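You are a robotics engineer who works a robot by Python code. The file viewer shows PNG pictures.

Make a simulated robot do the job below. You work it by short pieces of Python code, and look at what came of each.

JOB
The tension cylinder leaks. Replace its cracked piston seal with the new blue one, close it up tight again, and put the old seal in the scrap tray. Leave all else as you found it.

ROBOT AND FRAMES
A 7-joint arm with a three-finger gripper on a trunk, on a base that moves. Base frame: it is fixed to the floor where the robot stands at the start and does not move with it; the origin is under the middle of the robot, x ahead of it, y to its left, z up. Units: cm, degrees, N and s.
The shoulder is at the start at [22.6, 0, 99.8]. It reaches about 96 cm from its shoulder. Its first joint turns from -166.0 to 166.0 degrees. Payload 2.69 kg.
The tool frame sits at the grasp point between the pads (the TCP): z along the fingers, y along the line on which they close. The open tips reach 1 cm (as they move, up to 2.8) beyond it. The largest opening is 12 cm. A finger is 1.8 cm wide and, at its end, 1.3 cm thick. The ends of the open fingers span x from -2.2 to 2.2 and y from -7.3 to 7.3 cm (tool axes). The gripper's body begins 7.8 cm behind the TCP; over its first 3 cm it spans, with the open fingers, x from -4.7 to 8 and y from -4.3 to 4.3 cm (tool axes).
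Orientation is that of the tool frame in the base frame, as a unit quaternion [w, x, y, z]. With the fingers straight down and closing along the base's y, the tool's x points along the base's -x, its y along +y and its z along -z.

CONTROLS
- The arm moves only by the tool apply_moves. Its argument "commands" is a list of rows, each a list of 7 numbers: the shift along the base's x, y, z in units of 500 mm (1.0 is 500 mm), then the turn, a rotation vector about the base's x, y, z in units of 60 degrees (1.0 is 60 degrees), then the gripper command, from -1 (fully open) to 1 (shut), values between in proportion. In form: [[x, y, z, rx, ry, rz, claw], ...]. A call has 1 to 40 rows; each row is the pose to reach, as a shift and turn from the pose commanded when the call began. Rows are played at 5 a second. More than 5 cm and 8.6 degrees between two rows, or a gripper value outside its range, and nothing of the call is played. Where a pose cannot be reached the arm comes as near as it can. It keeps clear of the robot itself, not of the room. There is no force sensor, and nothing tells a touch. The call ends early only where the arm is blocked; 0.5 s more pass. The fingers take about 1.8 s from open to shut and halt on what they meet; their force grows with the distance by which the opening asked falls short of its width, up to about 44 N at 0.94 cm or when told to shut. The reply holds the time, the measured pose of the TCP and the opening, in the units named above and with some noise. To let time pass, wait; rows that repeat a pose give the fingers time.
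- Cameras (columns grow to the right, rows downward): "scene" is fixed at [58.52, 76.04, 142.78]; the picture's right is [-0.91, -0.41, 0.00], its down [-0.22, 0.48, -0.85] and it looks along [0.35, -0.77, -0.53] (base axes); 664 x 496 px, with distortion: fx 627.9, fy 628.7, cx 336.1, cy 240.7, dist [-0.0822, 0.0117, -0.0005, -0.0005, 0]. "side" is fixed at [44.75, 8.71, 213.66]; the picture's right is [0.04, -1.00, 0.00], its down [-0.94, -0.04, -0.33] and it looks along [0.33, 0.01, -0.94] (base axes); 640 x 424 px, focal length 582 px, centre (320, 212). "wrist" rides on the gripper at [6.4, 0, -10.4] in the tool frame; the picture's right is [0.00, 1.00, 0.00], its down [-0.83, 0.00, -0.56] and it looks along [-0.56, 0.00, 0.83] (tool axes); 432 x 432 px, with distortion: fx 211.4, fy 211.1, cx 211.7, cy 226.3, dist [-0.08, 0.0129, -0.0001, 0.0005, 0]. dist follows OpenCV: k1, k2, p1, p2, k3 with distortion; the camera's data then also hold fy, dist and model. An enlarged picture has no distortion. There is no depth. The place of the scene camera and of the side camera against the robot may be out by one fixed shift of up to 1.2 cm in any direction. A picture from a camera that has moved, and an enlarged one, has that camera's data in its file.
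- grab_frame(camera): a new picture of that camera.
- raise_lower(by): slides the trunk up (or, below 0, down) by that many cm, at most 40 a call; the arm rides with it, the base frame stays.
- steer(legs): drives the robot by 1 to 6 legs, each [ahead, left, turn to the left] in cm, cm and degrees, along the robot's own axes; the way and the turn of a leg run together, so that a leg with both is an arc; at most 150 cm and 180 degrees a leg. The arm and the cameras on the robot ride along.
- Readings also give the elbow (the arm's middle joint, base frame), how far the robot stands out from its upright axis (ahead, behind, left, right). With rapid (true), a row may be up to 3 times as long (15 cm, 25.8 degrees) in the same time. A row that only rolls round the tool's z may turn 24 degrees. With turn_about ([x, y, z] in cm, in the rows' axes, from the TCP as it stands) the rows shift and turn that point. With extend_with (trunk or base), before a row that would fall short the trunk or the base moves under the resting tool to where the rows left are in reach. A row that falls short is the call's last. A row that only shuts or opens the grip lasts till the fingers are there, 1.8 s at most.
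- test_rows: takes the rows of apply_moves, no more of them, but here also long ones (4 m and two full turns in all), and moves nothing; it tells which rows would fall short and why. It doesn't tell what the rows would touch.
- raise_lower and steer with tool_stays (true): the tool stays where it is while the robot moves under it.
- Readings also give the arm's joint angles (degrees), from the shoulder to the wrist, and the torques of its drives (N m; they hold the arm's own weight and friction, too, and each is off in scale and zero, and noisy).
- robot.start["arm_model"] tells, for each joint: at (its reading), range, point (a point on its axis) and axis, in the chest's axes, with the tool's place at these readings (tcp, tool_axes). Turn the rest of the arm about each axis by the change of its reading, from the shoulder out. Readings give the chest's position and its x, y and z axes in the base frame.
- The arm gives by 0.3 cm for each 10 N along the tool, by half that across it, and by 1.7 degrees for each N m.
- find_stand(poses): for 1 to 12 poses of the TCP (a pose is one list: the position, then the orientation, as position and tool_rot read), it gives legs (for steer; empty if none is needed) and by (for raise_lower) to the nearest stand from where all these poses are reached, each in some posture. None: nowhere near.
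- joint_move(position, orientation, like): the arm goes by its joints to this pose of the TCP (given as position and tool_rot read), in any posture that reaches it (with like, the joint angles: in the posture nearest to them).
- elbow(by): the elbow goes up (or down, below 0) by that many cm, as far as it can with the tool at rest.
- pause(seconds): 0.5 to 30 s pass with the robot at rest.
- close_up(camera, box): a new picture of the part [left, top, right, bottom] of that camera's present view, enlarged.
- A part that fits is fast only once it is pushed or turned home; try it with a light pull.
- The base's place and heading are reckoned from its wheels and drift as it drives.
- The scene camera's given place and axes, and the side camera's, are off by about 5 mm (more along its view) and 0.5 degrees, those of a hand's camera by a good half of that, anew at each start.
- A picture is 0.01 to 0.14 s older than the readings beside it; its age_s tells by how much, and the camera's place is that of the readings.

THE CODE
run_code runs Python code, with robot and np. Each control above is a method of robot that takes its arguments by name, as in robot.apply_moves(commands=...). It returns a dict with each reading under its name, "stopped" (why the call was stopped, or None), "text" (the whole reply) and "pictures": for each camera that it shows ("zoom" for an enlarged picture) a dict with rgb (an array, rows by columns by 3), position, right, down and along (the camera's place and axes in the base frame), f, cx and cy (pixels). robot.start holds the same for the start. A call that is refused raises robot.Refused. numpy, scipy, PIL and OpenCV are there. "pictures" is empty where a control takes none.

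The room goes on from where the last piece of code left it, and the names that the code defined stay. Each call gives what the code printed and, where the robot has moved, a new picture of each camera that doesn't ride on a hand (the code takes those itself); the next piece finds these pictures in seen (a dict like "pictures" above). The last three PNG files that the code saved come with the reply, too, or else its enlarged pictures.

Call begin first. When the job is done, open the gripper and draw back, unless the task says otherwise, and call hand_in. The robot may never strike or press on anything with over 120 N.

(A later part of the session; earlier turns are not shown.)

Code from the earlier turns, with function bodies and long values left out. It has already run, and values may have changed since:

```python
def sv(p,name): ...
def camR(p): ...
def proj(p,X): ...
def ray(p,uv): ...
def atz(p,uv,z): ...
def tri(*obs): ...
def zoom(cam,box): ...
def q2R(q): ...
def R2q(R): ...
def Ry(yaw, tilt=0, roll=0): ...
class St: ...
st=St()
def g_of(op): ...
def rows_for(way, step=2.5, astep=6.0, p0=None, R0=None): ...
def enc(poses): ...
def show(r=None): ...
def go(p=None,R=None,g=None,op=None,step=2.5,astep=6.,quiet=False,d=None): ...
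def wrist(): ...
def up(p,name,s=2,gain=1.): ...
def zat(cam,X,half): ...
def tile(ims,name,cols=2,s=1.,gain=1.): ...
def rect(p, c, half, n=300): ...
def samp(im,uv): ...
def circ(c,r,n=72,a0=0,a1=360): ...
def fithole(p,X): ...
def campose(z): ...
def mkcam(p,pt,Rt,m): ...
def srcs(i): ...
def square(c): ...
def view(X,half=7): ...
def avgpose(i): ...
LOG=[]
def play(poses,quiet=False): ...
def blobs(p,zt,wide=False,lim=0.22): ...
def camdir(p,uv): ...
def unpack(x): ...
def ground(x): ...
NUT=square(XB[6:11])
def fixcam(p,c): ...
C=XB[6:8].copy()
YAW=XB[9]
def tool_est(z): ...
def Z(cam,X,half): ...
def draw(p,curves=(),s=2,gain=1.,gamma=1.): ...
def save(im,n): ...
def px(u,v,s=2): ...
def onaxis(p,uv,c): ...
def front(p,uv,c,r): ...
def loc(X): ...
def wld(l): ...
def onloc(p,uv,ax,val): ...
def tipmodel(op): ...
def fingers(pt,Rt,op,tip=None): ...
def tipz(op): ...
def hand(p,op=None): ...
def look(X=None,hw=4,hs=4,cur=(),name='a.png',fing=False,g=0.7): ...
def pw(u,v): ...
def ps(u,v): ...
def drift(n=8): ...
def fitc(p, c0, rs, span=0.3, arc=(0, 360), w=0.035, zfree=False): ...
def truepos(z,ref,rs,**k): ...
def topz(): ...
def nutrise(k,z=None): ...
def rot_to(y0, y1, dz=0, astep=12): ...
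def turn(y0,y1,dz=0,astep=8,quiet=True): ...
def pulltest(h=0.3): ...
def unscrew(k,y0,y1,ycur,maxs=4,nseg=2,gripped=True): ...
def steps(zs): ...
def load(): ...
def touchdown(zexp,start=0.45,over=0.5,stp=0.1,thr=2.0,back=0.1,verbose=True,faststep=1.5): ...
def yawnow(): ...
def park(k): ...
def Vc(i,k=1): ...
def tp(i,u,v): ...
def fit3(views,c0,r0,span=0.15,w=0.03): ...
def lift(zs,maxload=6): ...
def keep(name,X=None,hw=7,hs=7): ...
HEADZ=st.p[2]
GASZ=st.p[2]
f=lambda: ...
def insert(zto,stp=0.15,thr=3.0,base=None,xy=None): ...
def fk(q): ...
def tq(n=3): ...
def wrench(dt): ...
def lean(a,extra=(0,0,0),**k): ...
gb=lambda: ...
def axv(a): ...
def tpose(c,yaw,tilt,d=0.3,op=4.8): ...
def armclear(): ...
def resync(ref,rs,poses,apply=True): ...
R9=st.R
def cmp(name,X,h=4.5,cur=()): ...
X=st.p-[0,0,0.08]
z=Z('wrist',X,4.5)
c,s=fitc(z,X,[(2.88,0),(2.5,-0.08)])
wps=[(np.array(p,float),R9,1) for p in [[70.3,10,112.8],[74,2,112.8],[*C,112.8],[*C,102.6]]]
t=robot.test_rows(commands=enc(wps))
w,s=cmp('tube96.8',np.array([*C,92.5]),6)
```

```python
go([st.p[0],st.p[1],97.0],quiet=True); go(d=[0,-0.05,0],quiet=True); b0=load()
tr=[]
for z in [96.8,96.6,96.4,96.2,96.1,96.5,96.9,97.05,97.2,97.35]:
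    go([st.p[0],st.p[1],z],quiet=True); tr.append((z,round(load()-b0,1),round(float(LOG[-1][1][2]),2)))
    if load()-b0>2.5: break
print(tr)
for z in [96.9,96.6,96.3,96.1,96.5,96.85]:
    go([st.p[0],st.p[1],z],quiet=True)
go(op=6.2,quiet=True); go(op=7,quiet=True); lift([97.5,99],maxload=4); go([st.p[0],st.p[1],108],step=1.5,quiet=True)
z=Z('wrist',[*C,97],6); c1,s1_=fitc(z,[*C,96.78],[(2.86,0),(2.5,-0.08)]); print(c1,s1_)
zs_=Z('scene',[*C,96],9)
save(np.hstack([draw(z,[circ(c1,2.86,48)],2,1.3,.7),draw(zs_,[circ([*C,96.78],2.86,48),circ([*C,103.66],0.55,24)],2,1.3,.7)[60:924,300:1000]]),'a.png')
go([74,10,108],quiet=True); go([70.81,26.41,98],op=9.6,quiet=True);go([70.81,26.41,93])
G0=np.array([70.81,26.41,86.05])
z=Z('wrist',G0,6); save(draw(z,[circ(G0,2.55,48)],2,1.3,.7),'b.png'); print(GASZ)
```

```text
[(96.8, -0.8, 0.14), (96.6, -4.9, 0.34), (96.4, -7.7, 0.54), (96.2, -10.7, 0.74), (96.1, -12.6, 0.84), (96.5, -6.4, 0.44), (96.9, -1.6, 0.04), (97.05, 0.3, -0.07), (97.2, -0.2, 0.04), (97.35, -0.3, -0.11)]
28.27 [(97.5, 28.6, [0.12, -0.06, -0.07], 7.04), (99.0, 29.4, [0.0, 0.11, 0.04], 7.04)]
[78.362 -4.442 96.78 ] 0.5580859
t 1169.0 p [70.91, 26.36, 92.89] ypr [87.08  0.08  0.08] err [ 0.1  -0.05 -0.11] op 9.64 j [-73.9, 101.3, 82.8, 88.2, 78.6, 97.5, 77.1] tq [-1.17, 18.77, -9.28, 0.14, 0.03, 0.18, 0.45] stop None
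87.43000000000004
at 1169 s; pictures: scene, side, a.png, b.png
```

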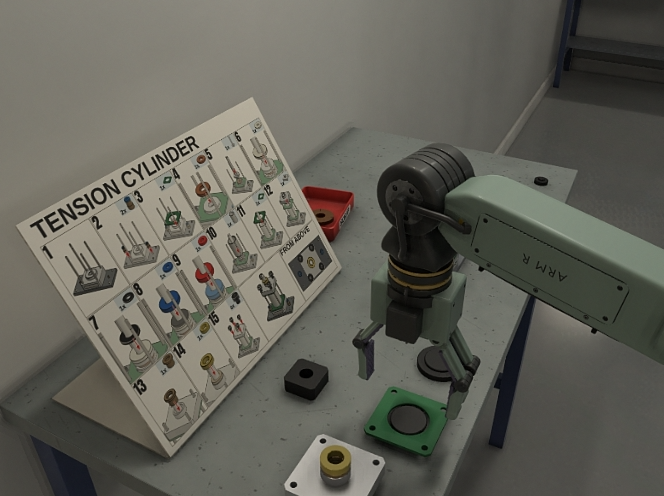

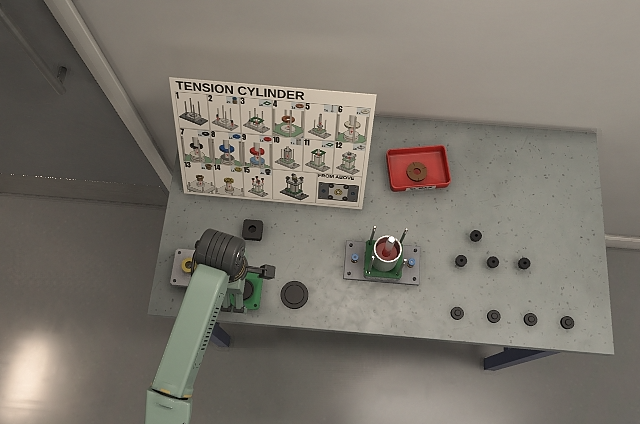

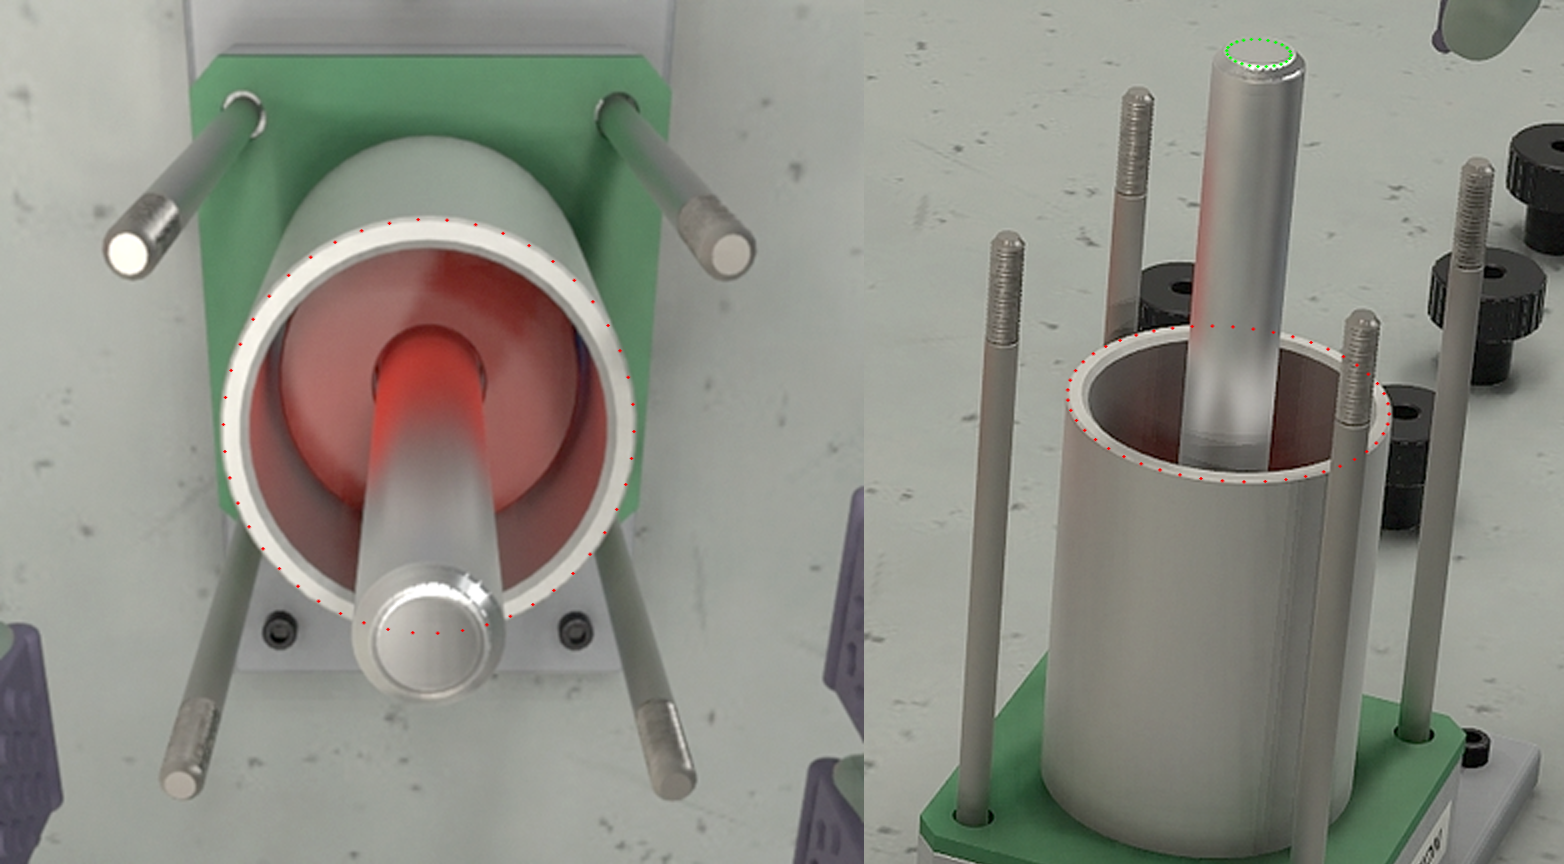

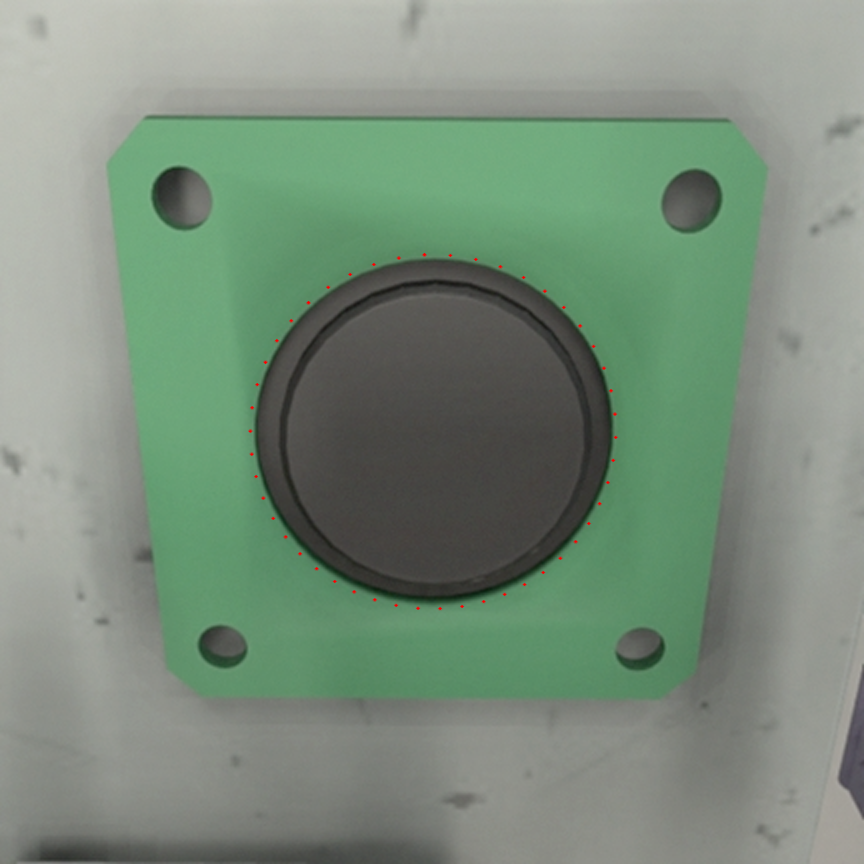

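```python
def fitsq(z,c0,zt,r=0.37,yaw=YAW,idx=(0,1,2,3),span=0.3):
    H=square(np.array([c0[0],c0[1],zt,yaw,6.366])); P=[]
    for i in idx:
        c,s=fitc(z,H[i],[(r,0)],span=span); P.append((c,s))
    A=H[list(idx)][:,:2]-c0[:2]; B=np.array([p[0][:2] for p in P])
    am,bm=A.mean(0),B.mean(0); a=A-am; b=B-bm
    th=np.arctan2((a[:,0]*b[:,1]-a[:,1]*b[:,0]).sum(),(a*b).sum()); sc=np.sqrt((b**2).sum()/(a**2).sum())
    M=np.array([[np.cos(th),-np.sin(th)],[np.sin(th),np.cos(th)]]); cc=bm-M@am
    return cc,yaw+np.degrees(th),sc,P
cc,yw,sc,P=fitsq(z,G0,86.05); print(cc,yw,sc,P)
go([cc[0]-0.03,cc[1],89],step=1.5,quiet=True); go([cc[0]-0.03,cc[1],87.55],step=0.5); print(load())
go(op=8.6,quiet=True); go(op=7.6)
lift([87.8,88.3,89.5],maxload=4)
X=np.array([*st.p[:2],86.05+89.5-87.55])
z=Z('wrist',X,6); cc,yw,sc,P=fitsq(z,X,X[2]); print(cc-z['tcp'][:2],yw,sc,[p[1] for p in P])
a,b=look(X,6,7,cur=[circ(p[0],0.37,16) for p in P])
```

```text
[70.793 26.429] -3.085084194486677 1.0080407446560151 [(array([74.172, 29.466, 86.05 ]), np.float32(0.6156686)), (array([73.82 , 23.048, 86.05 ]), np.float32(0.5838177)), (array([67.762, 29.802, 86.05 ]), np.float32(0.5669546)), (array([67.418, 23.4  , 86.05 ]), np.float32(0.6274279))]
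t 1171.0 p [70.85, 26.51, 87.47] ypr [87.08  0.25  0.07] err [ 0.09  0.08 -0.08] op 9.64 j [-74.7, 97.5, 86.5, 90.9, 82.3, 93.4, 76.3] tq [-0.51, 19.37, -9.81, 0.36, 0.09, 0.22, 0.4] stop None
29.18
t 1172.4 p [70.85, 26.52, 87.49] ypr [87.08  0.16 -0.  ] err [ 0.09  0.09 -0.06] op 8.21 j [-74.7, 97.5, 86.5, 90.9, 82.3, 93.4, 76.3] tq [-0.78, 19.39, -9.56, 0.59, 0.04, 0.27, 0.42] stop None
28.950000000000003 [(87.8, 29.5, [-0.02, -0.01, -0.01], 8.21), (88.3, 29.3, [-0.06, -0.03, 0.02], 8.21), (89.5, 29.7, [0.09, 0.04, 0.03], 8.21)]
[ 0.008 -0.025] -3.197985392949664 1.0090980636353546 [np.float32(0.5131022), np.float32(0.5078199), np.float32(0.5212749), np.float32(0.489249)]
at 1174 s; pictures: scene, side, a.png
```

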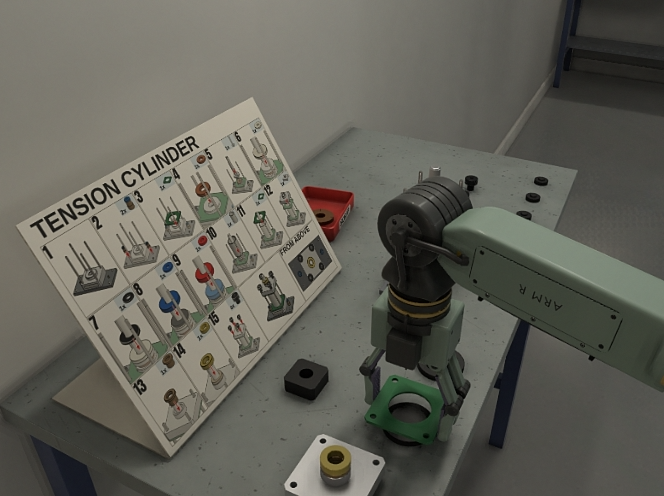

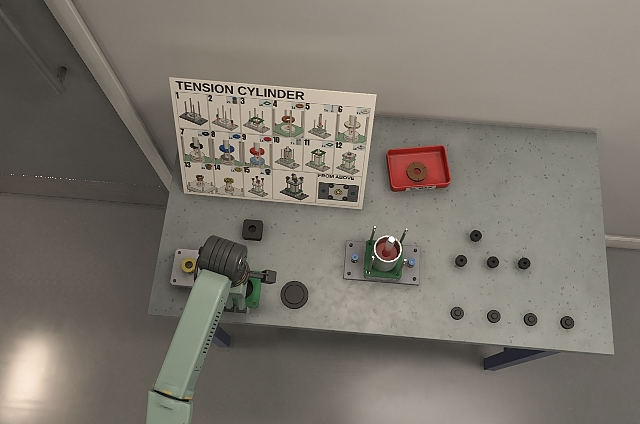

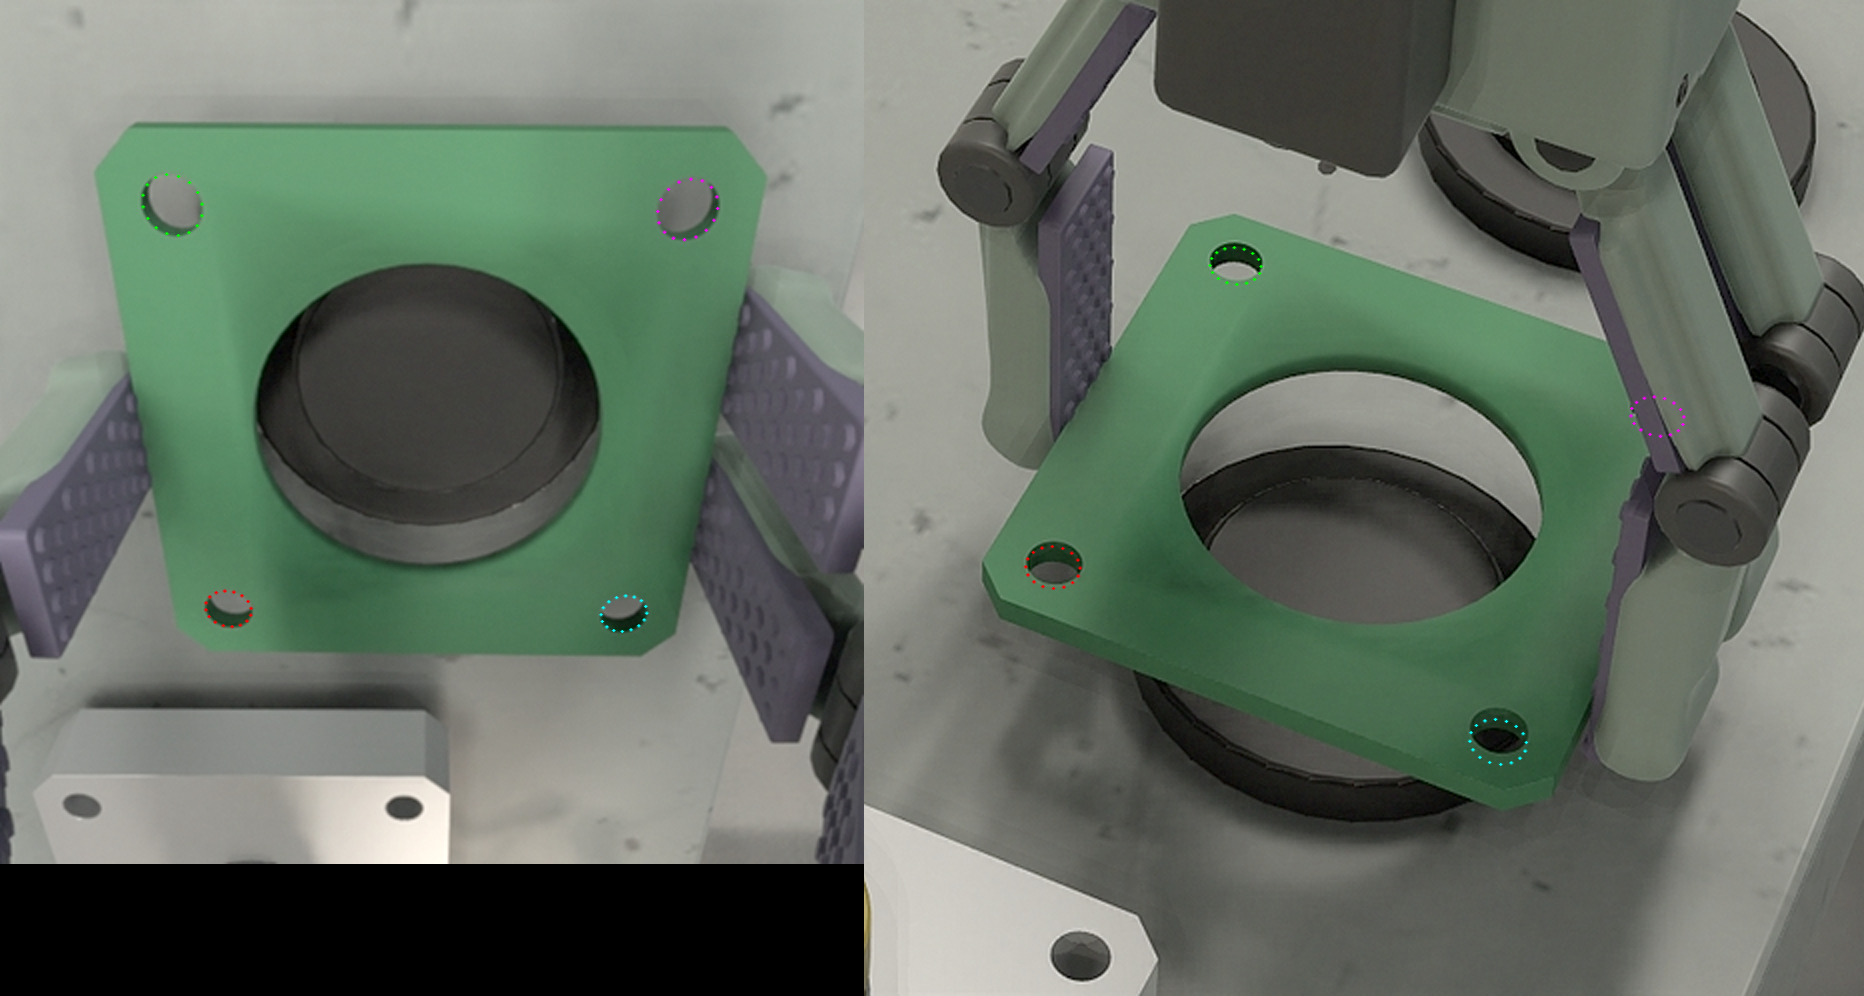

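```python
go([70.8,26.4,100],step=2,quiet=True); go([72,14,108],step=2,quiet=True); go([C[0]-0.02,C[1]+0.02,108],step=2,quiet=True); go([C[0]-0.02,C[1]+0.02,103.3],step=1)
w,s=cmp('gasket103.2',np.array([*C,101.5]),5.5,cur=[circ([n[0],n[1],101.0],0.2,12) for n in NUT])
```

```text
t 1181.9 p [78.26, -4.43, 103.22] ypr [87.08  0.08  0.08] err [-0.04  0.02 -0.08] op 8.21 j [-37.7, 113.3, 82.5, 77.6, 68.2, 101.6, 49.4] tq [-0.73, 19.18, -8.79, -2.05, 0.14, 0.2, 0.31] stop None
at 1182 s; pictures: scene, side, a.png, b.png
```

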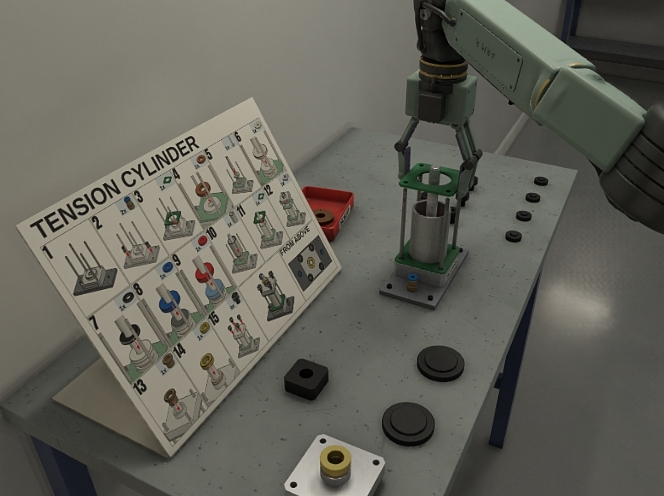

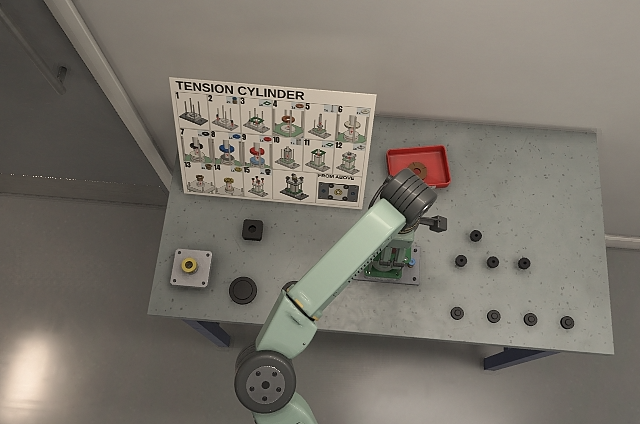

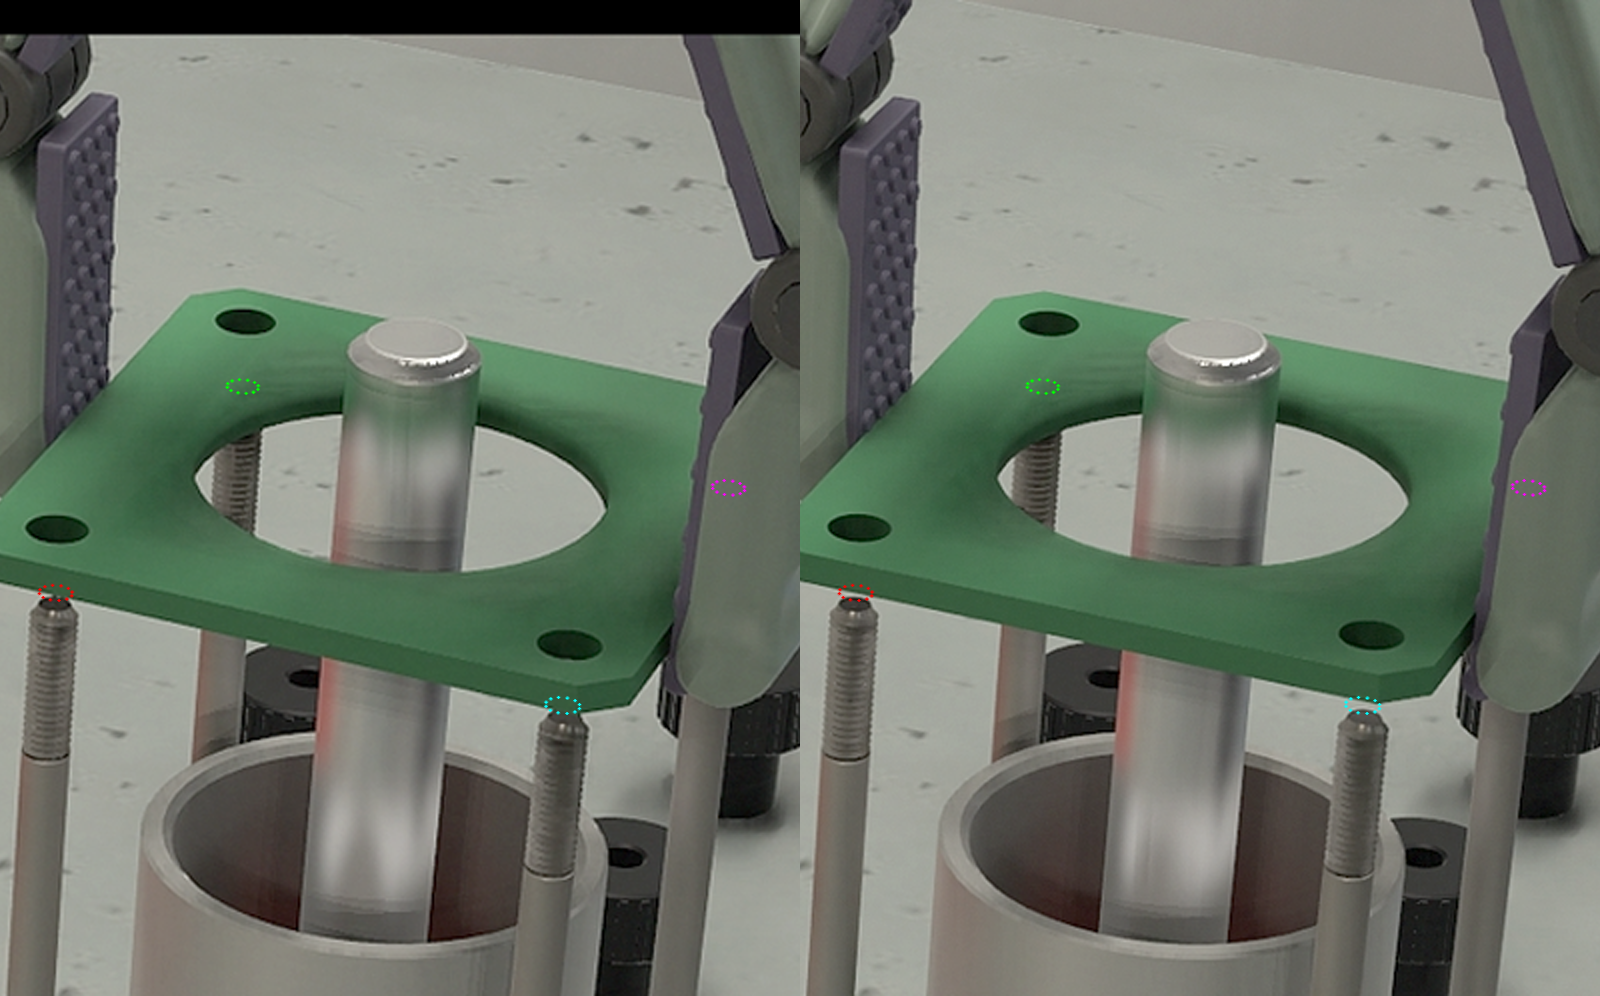

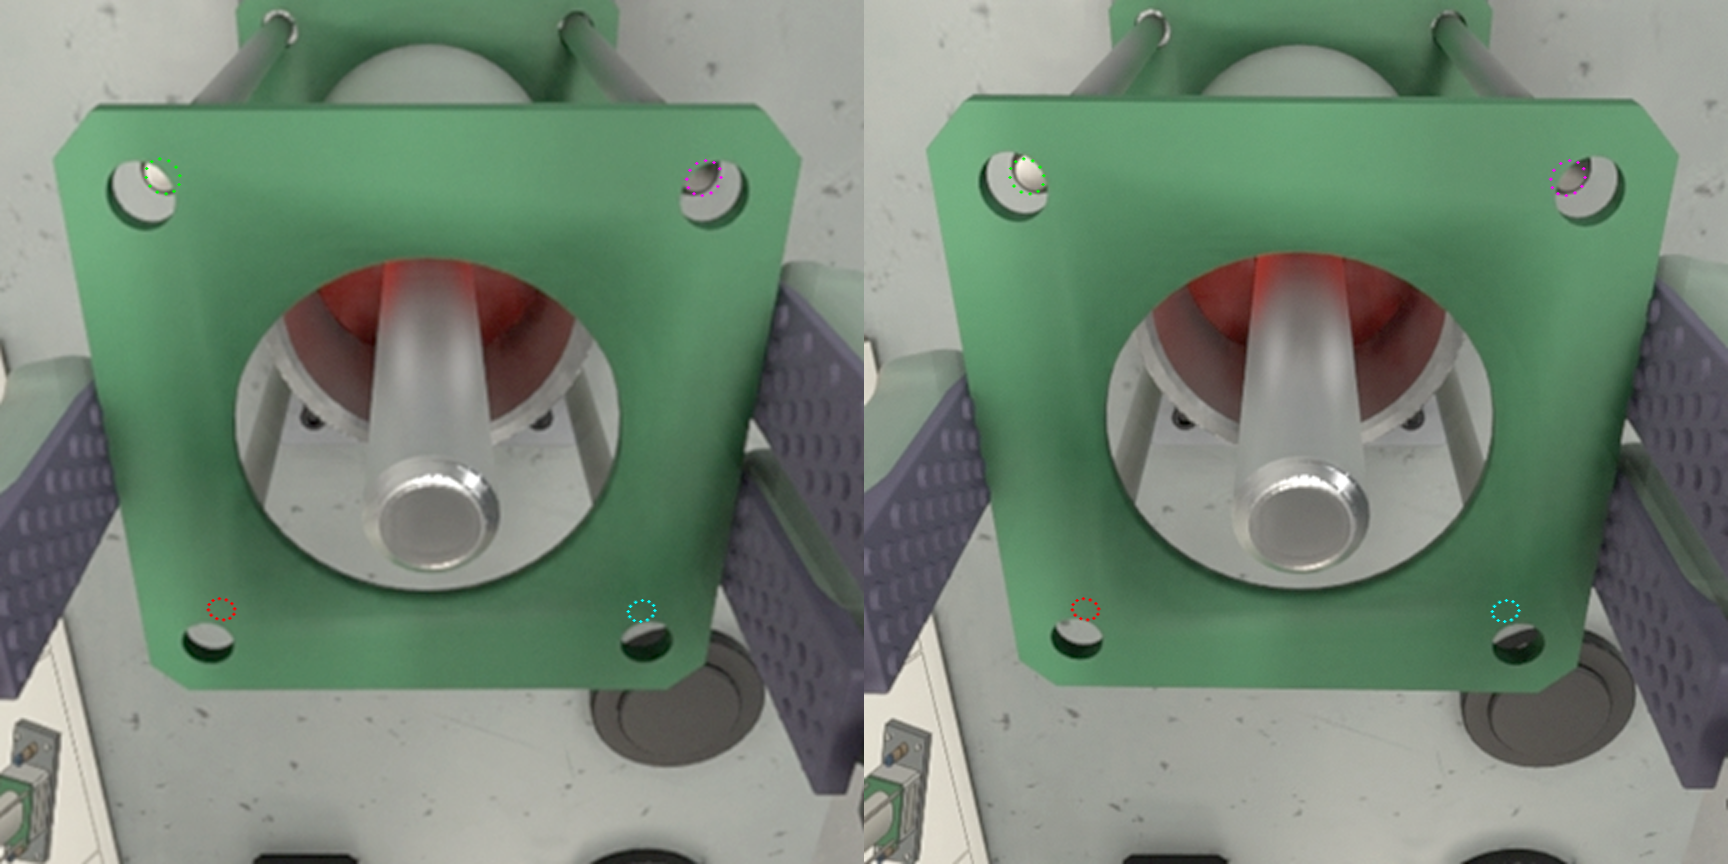

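```python
go(d=[0.02,0.05,0],quiet=True)
ok=insert(101.9,stp=0.12,thr=2.0)
X=np.array([*C,st.p[2]-1.5])
a,b=look(X,5.5,6)
```

```text
through 28.21 [(103.18, 28.2, -0.04), (103.06, 27.7, 0.08), (102.94, 28.3, -0.05), (102.82, 27.9, -0.13), (102.7, 27.7, -0.06), (102.58, 27.9, 0.01), (102.46, 27.3, -0.11), (102.34, 28.1, -0.04), (102.22, 27.9, -0.02), (102.1, 27.7, -0.05), (101.98, 27.7, 0.01), (101.9, 28.0, 0.0)]
at 1188 s; pictures: scene, side, a.png
```

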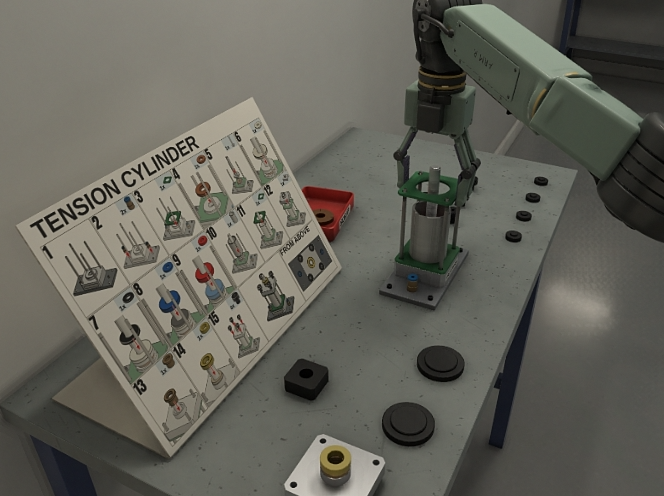

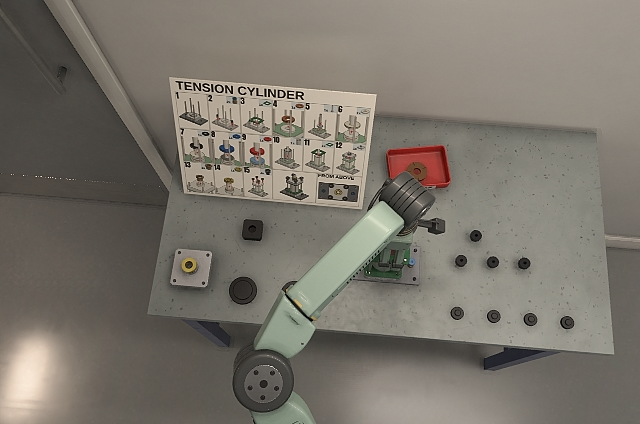

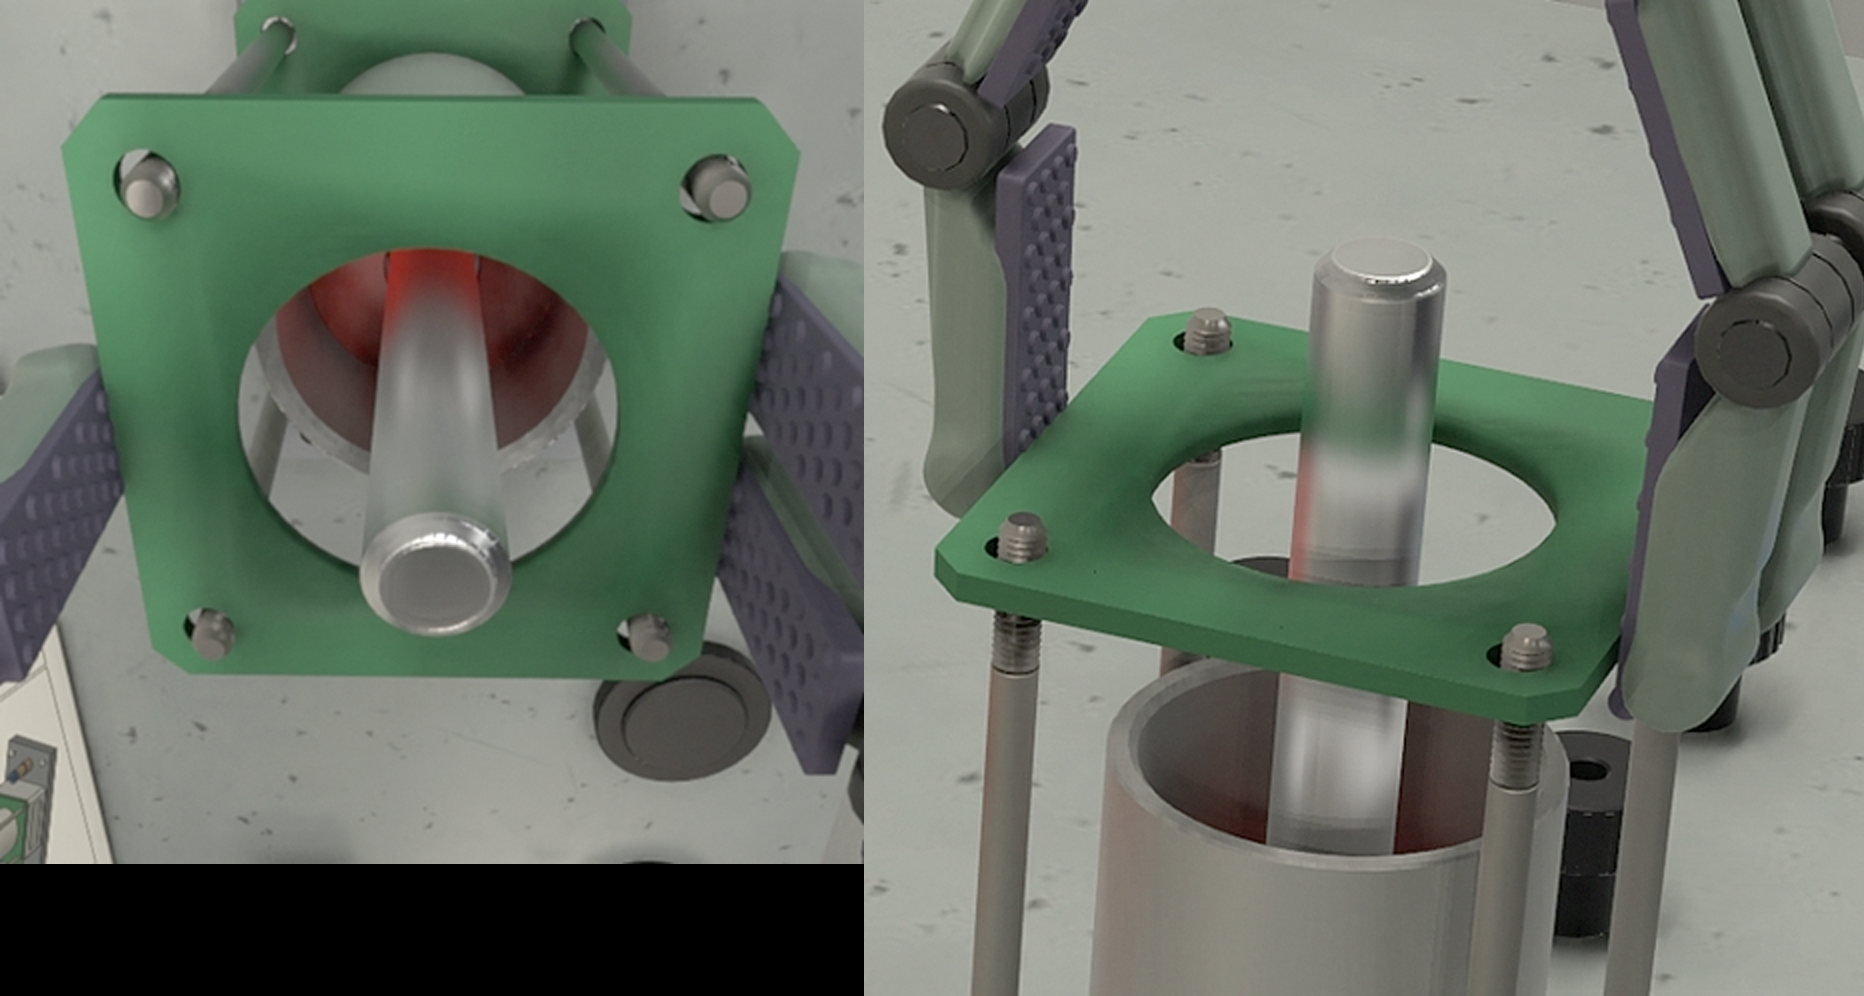

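```python
go(d=[-0.06,0.0,0],quiet=True)
ok=insert(99.4,stp=0.5,thr=2.5)
hit,zg=touchdown(98.65,start=0.3,over=0.5,stp=0.08,thr=2.5,back=0.1)
a,b=look([*C,97.1],5.5,6)
```

```text
through 28.22 [(101.4, 28.8, 0.03), (100.9, 28.2, 0.08), (100.4, 28.2, -0.16), (99.9, 27.4, -0.07), (99.4, 27.4, -0.05)]
touch True [(99.15, 28.5, 0.15), (99.05, 28.2, -0.1), (98.95, 27.8, -0.05), (98.87, 28.0, 0.08), (98.79, 28.2, 0.16), (98.71, 28.2, -0.0), (98.63, 28.3, -0.03), (98.55, 26.4, 0.05), (98.47, 25.0, 0.12)]
at 1197 s; pictures: scene, side, a.png
```

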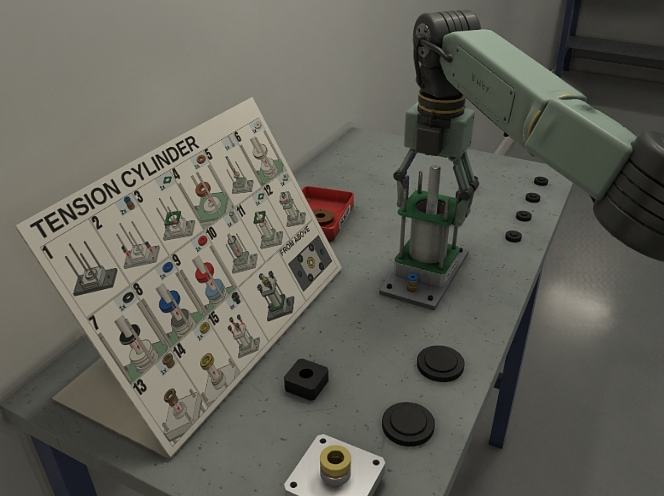

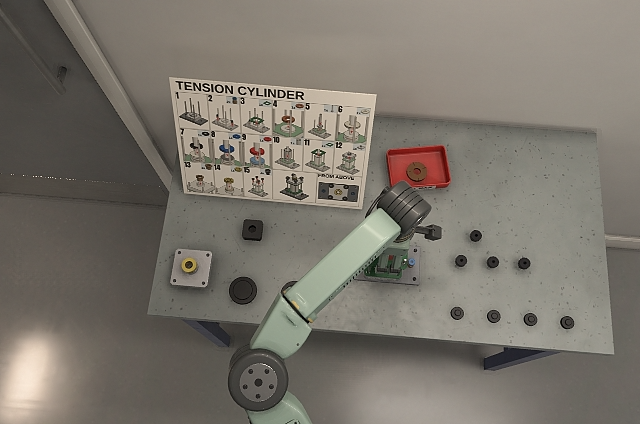

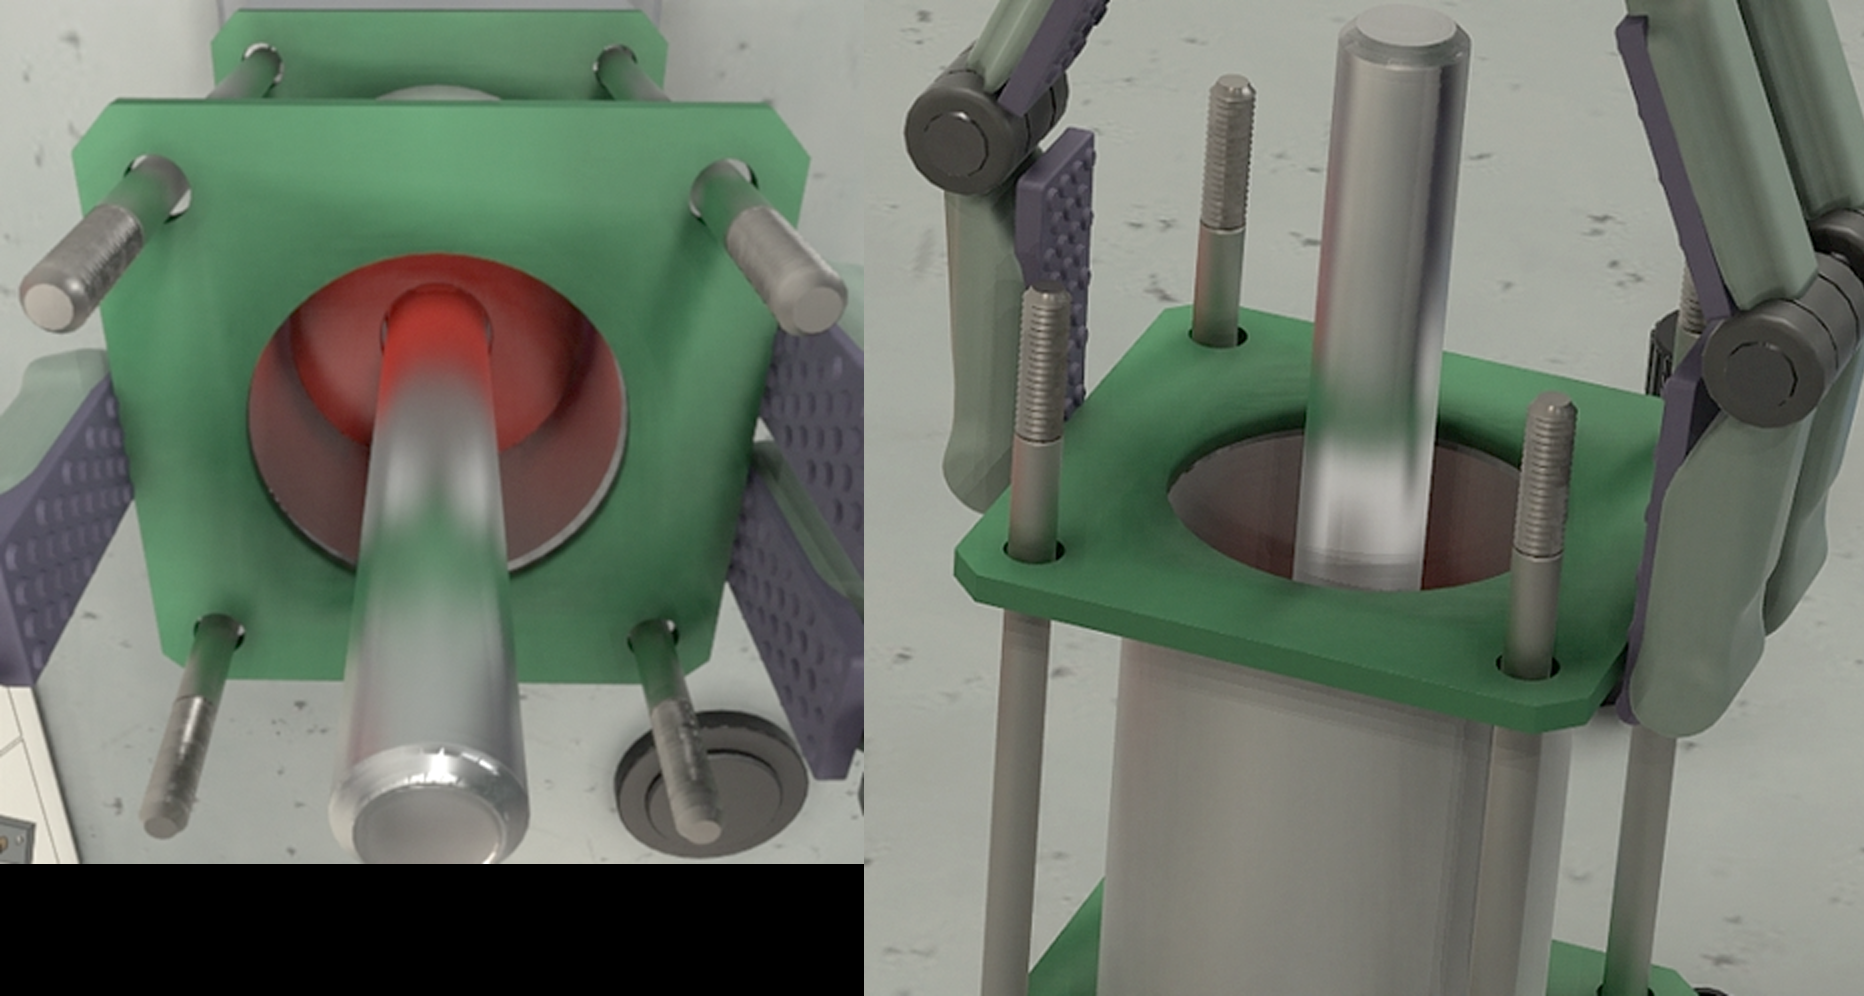

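```python
go(d=[0.015,0,0.02],quiet=True)
go(op=8.6,quiet=True); go(op=9.4,quiet=True); lift([99.3,100.5],maxload=4); go([st.p[0],st.p[1],108],step=1.5,quiet=True)
z=Z('wrist',[*C,97.5],6); zs_=Z('scene',[*C,96],9)
save(np.hstack([draw(z,[],2,1.3,.7),draw(zs_,[circ([*C,97.12],2.45,48),circ([*C,103.66],0.55,24)],2,1.3,.7)[60:924,300:1000]]),'a.png')
go([74,12,108],quiet=True); go([74.95,38.0,100],op=9.6,quiet=True);go([74.95,38.0,95])
H0=np.array([74.95,37.98,87.62])
z=Z('wrist',H0,6); cc,yw,sc,P=fitsq(z,H0,87.62); print(cc,yw,sc,[p[1] for p in P],HEADZ)
save(draw(z,[circ(p[0],0.37,16) for p in P],2,1.3,.7),'b.png')
```

```text
28.85 [(99.3, 28.2, [0.08, 0.08, -0.01], 9.39), (100.5, 27.3, [0.01, 0.0, -0.05], 9.39)]
t 1206.8 p [75.0, 38.06, 94.86] ypr [87.  0.  0.] err [ 0.05  0.06 -0.14] op 9.55 j [-65.6, 102.4, 85.5, 57.7, 81.7, 100.3, 99.7] tq [-0.99, 23.42, -7.63, -0.12, 0.18, 0.18, 0.47] stop None
[74.923 37.98 ] -2.835042691736935 1.0031746230128191 [np.float32(0.63245547), np.float32(0.63245547), np.float32(0.63245547), np.float32(0.61739635)] 88.28000000000003
at 1207 s; pictures: scene, side, a.png, b.png
```

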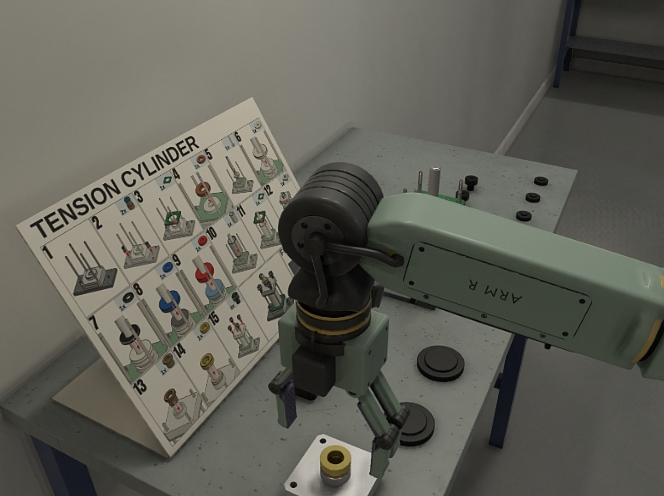

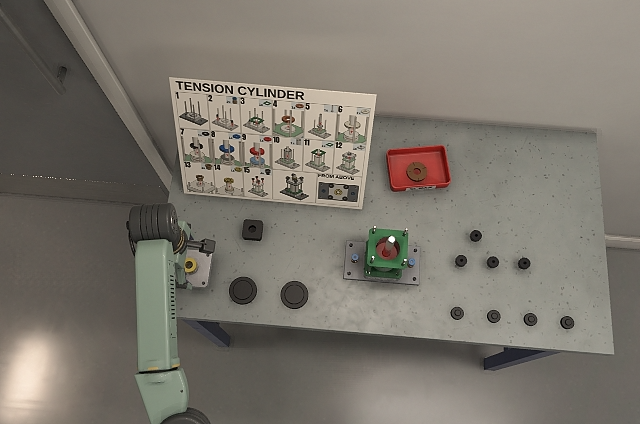

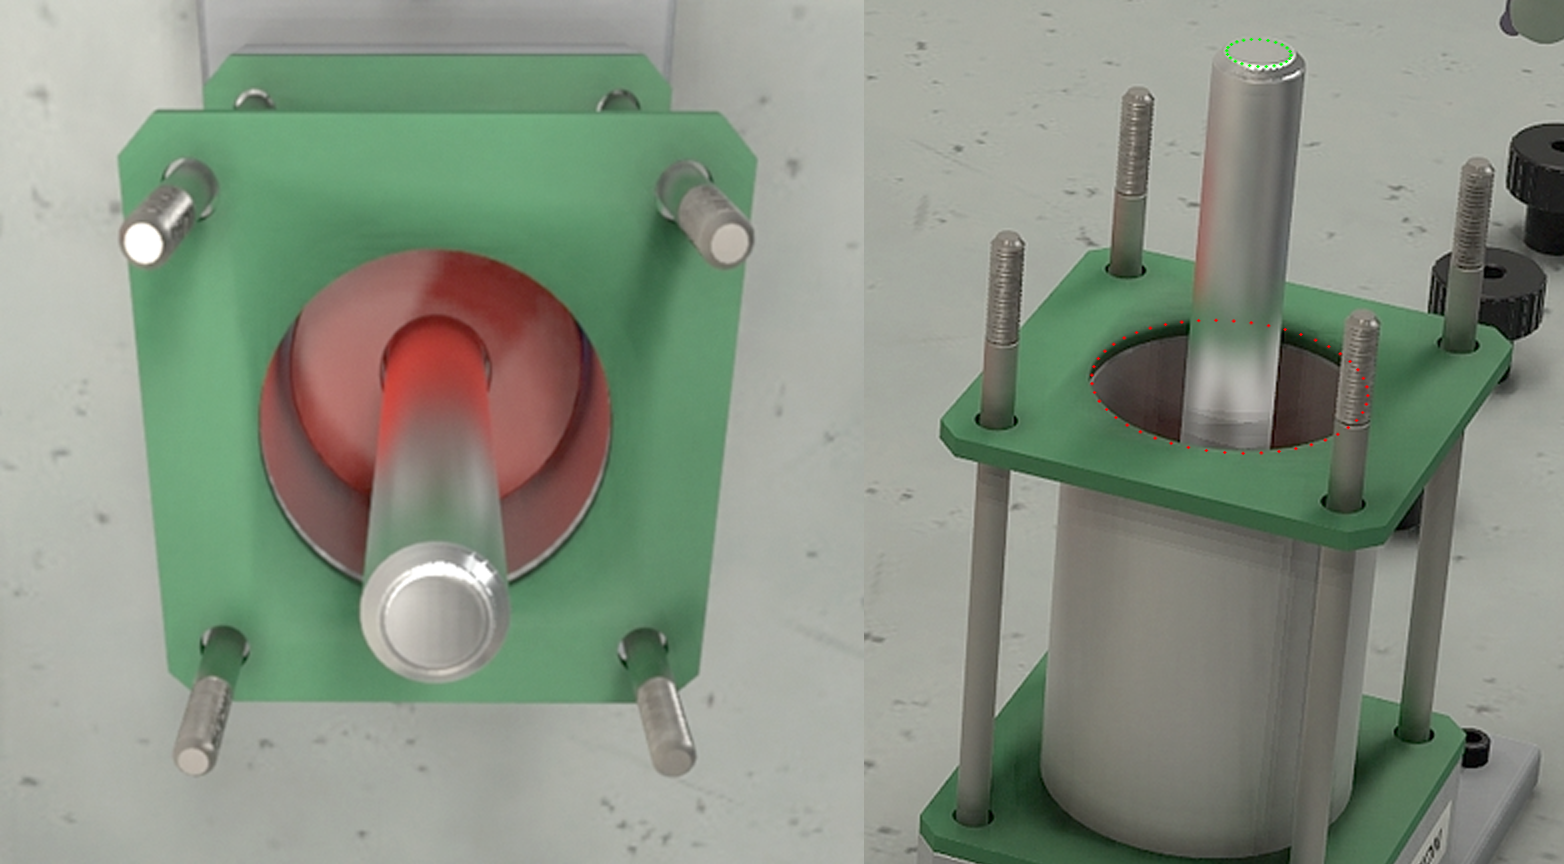

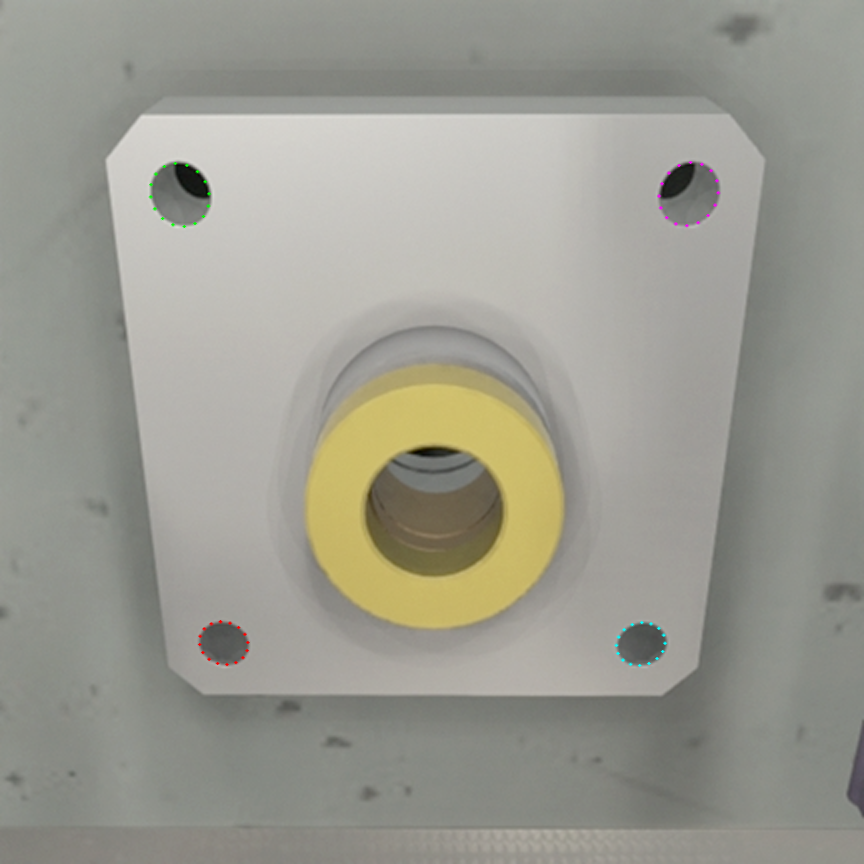

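```python
for zt_ in (90.1,90.2,90.3):
    c,s=fitc(z,[*cc,zt_],[(1.5,0),(0.84,0)]); print(zt_,c[:2]-cc,s)
go([cc[0]-0.02,cc[1],90],step=1.5,quiet=True); go([cc[0]-0.02,cc[1],88.45],step=0.5); print(load())
go(op=8.6,quiet=True); go(g=1)
lift([88.7,89.2,90.5],maxload=7)
X=np.array([*st.p[:2],87.62+90.5-88.45])
z=Z('wrist',X,6); c2,yw,sc,P=fitsq(z,X,X[2]); print(c2-z['tcp'][:2],yw,sc,[p[1] for p in P])
a,b=look(X,6,7,cur=[circ(p[0],0.37,16) for p in P])
```

```text
90.1 [-0.008  0.03 ] 0.37398675
90.2 [-0.024 -0.008] 0.39074582
90.3 [-0.024 -0.038] 0.41049868
t 1209.2 p [74.94, 37.89, 88.36] ypr [87.  0.  0.] err [ 0.04 -0.09 -0.09] op 9.55 j [-67.5, 97.5, 88.1, 62.4, 84.1, 95.2, 97.8] tq [-0.93, 23.79, -8.69, 0.77, 0.1, 0.22, 0.4] stop None
32.48
t 1210.8 p [74.91, 37.87, 88.38] ypr [87.  0.  0.] err [ 0.01 -0.11 -0.07] op 8.19 j [-67.6, 97.5, 88.0, 62.6, 84.1, 95.1, 97.7] tq [-0.26, 22.98, -8.23, 0.51, 0.14, 0.34, 0.47] stop None
31.21 [(88.7, 35.4, [0.01, -0.1, -0.32], 8.19), (89.2, 35.1, [0.03, 0.01, -0.02], 8.19), (90.5, 35.2, [0.04, 0.1, 0.14], 8.19)]
[0.037 0.001] -3.103317612980115 1.0035770759389422 [np.float32(0.63245547), np.float32(0.63245547), np.float32(0.63245547), np.float32(0.620759)]
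at 1213 s; pictures: scene, side, a.png
```

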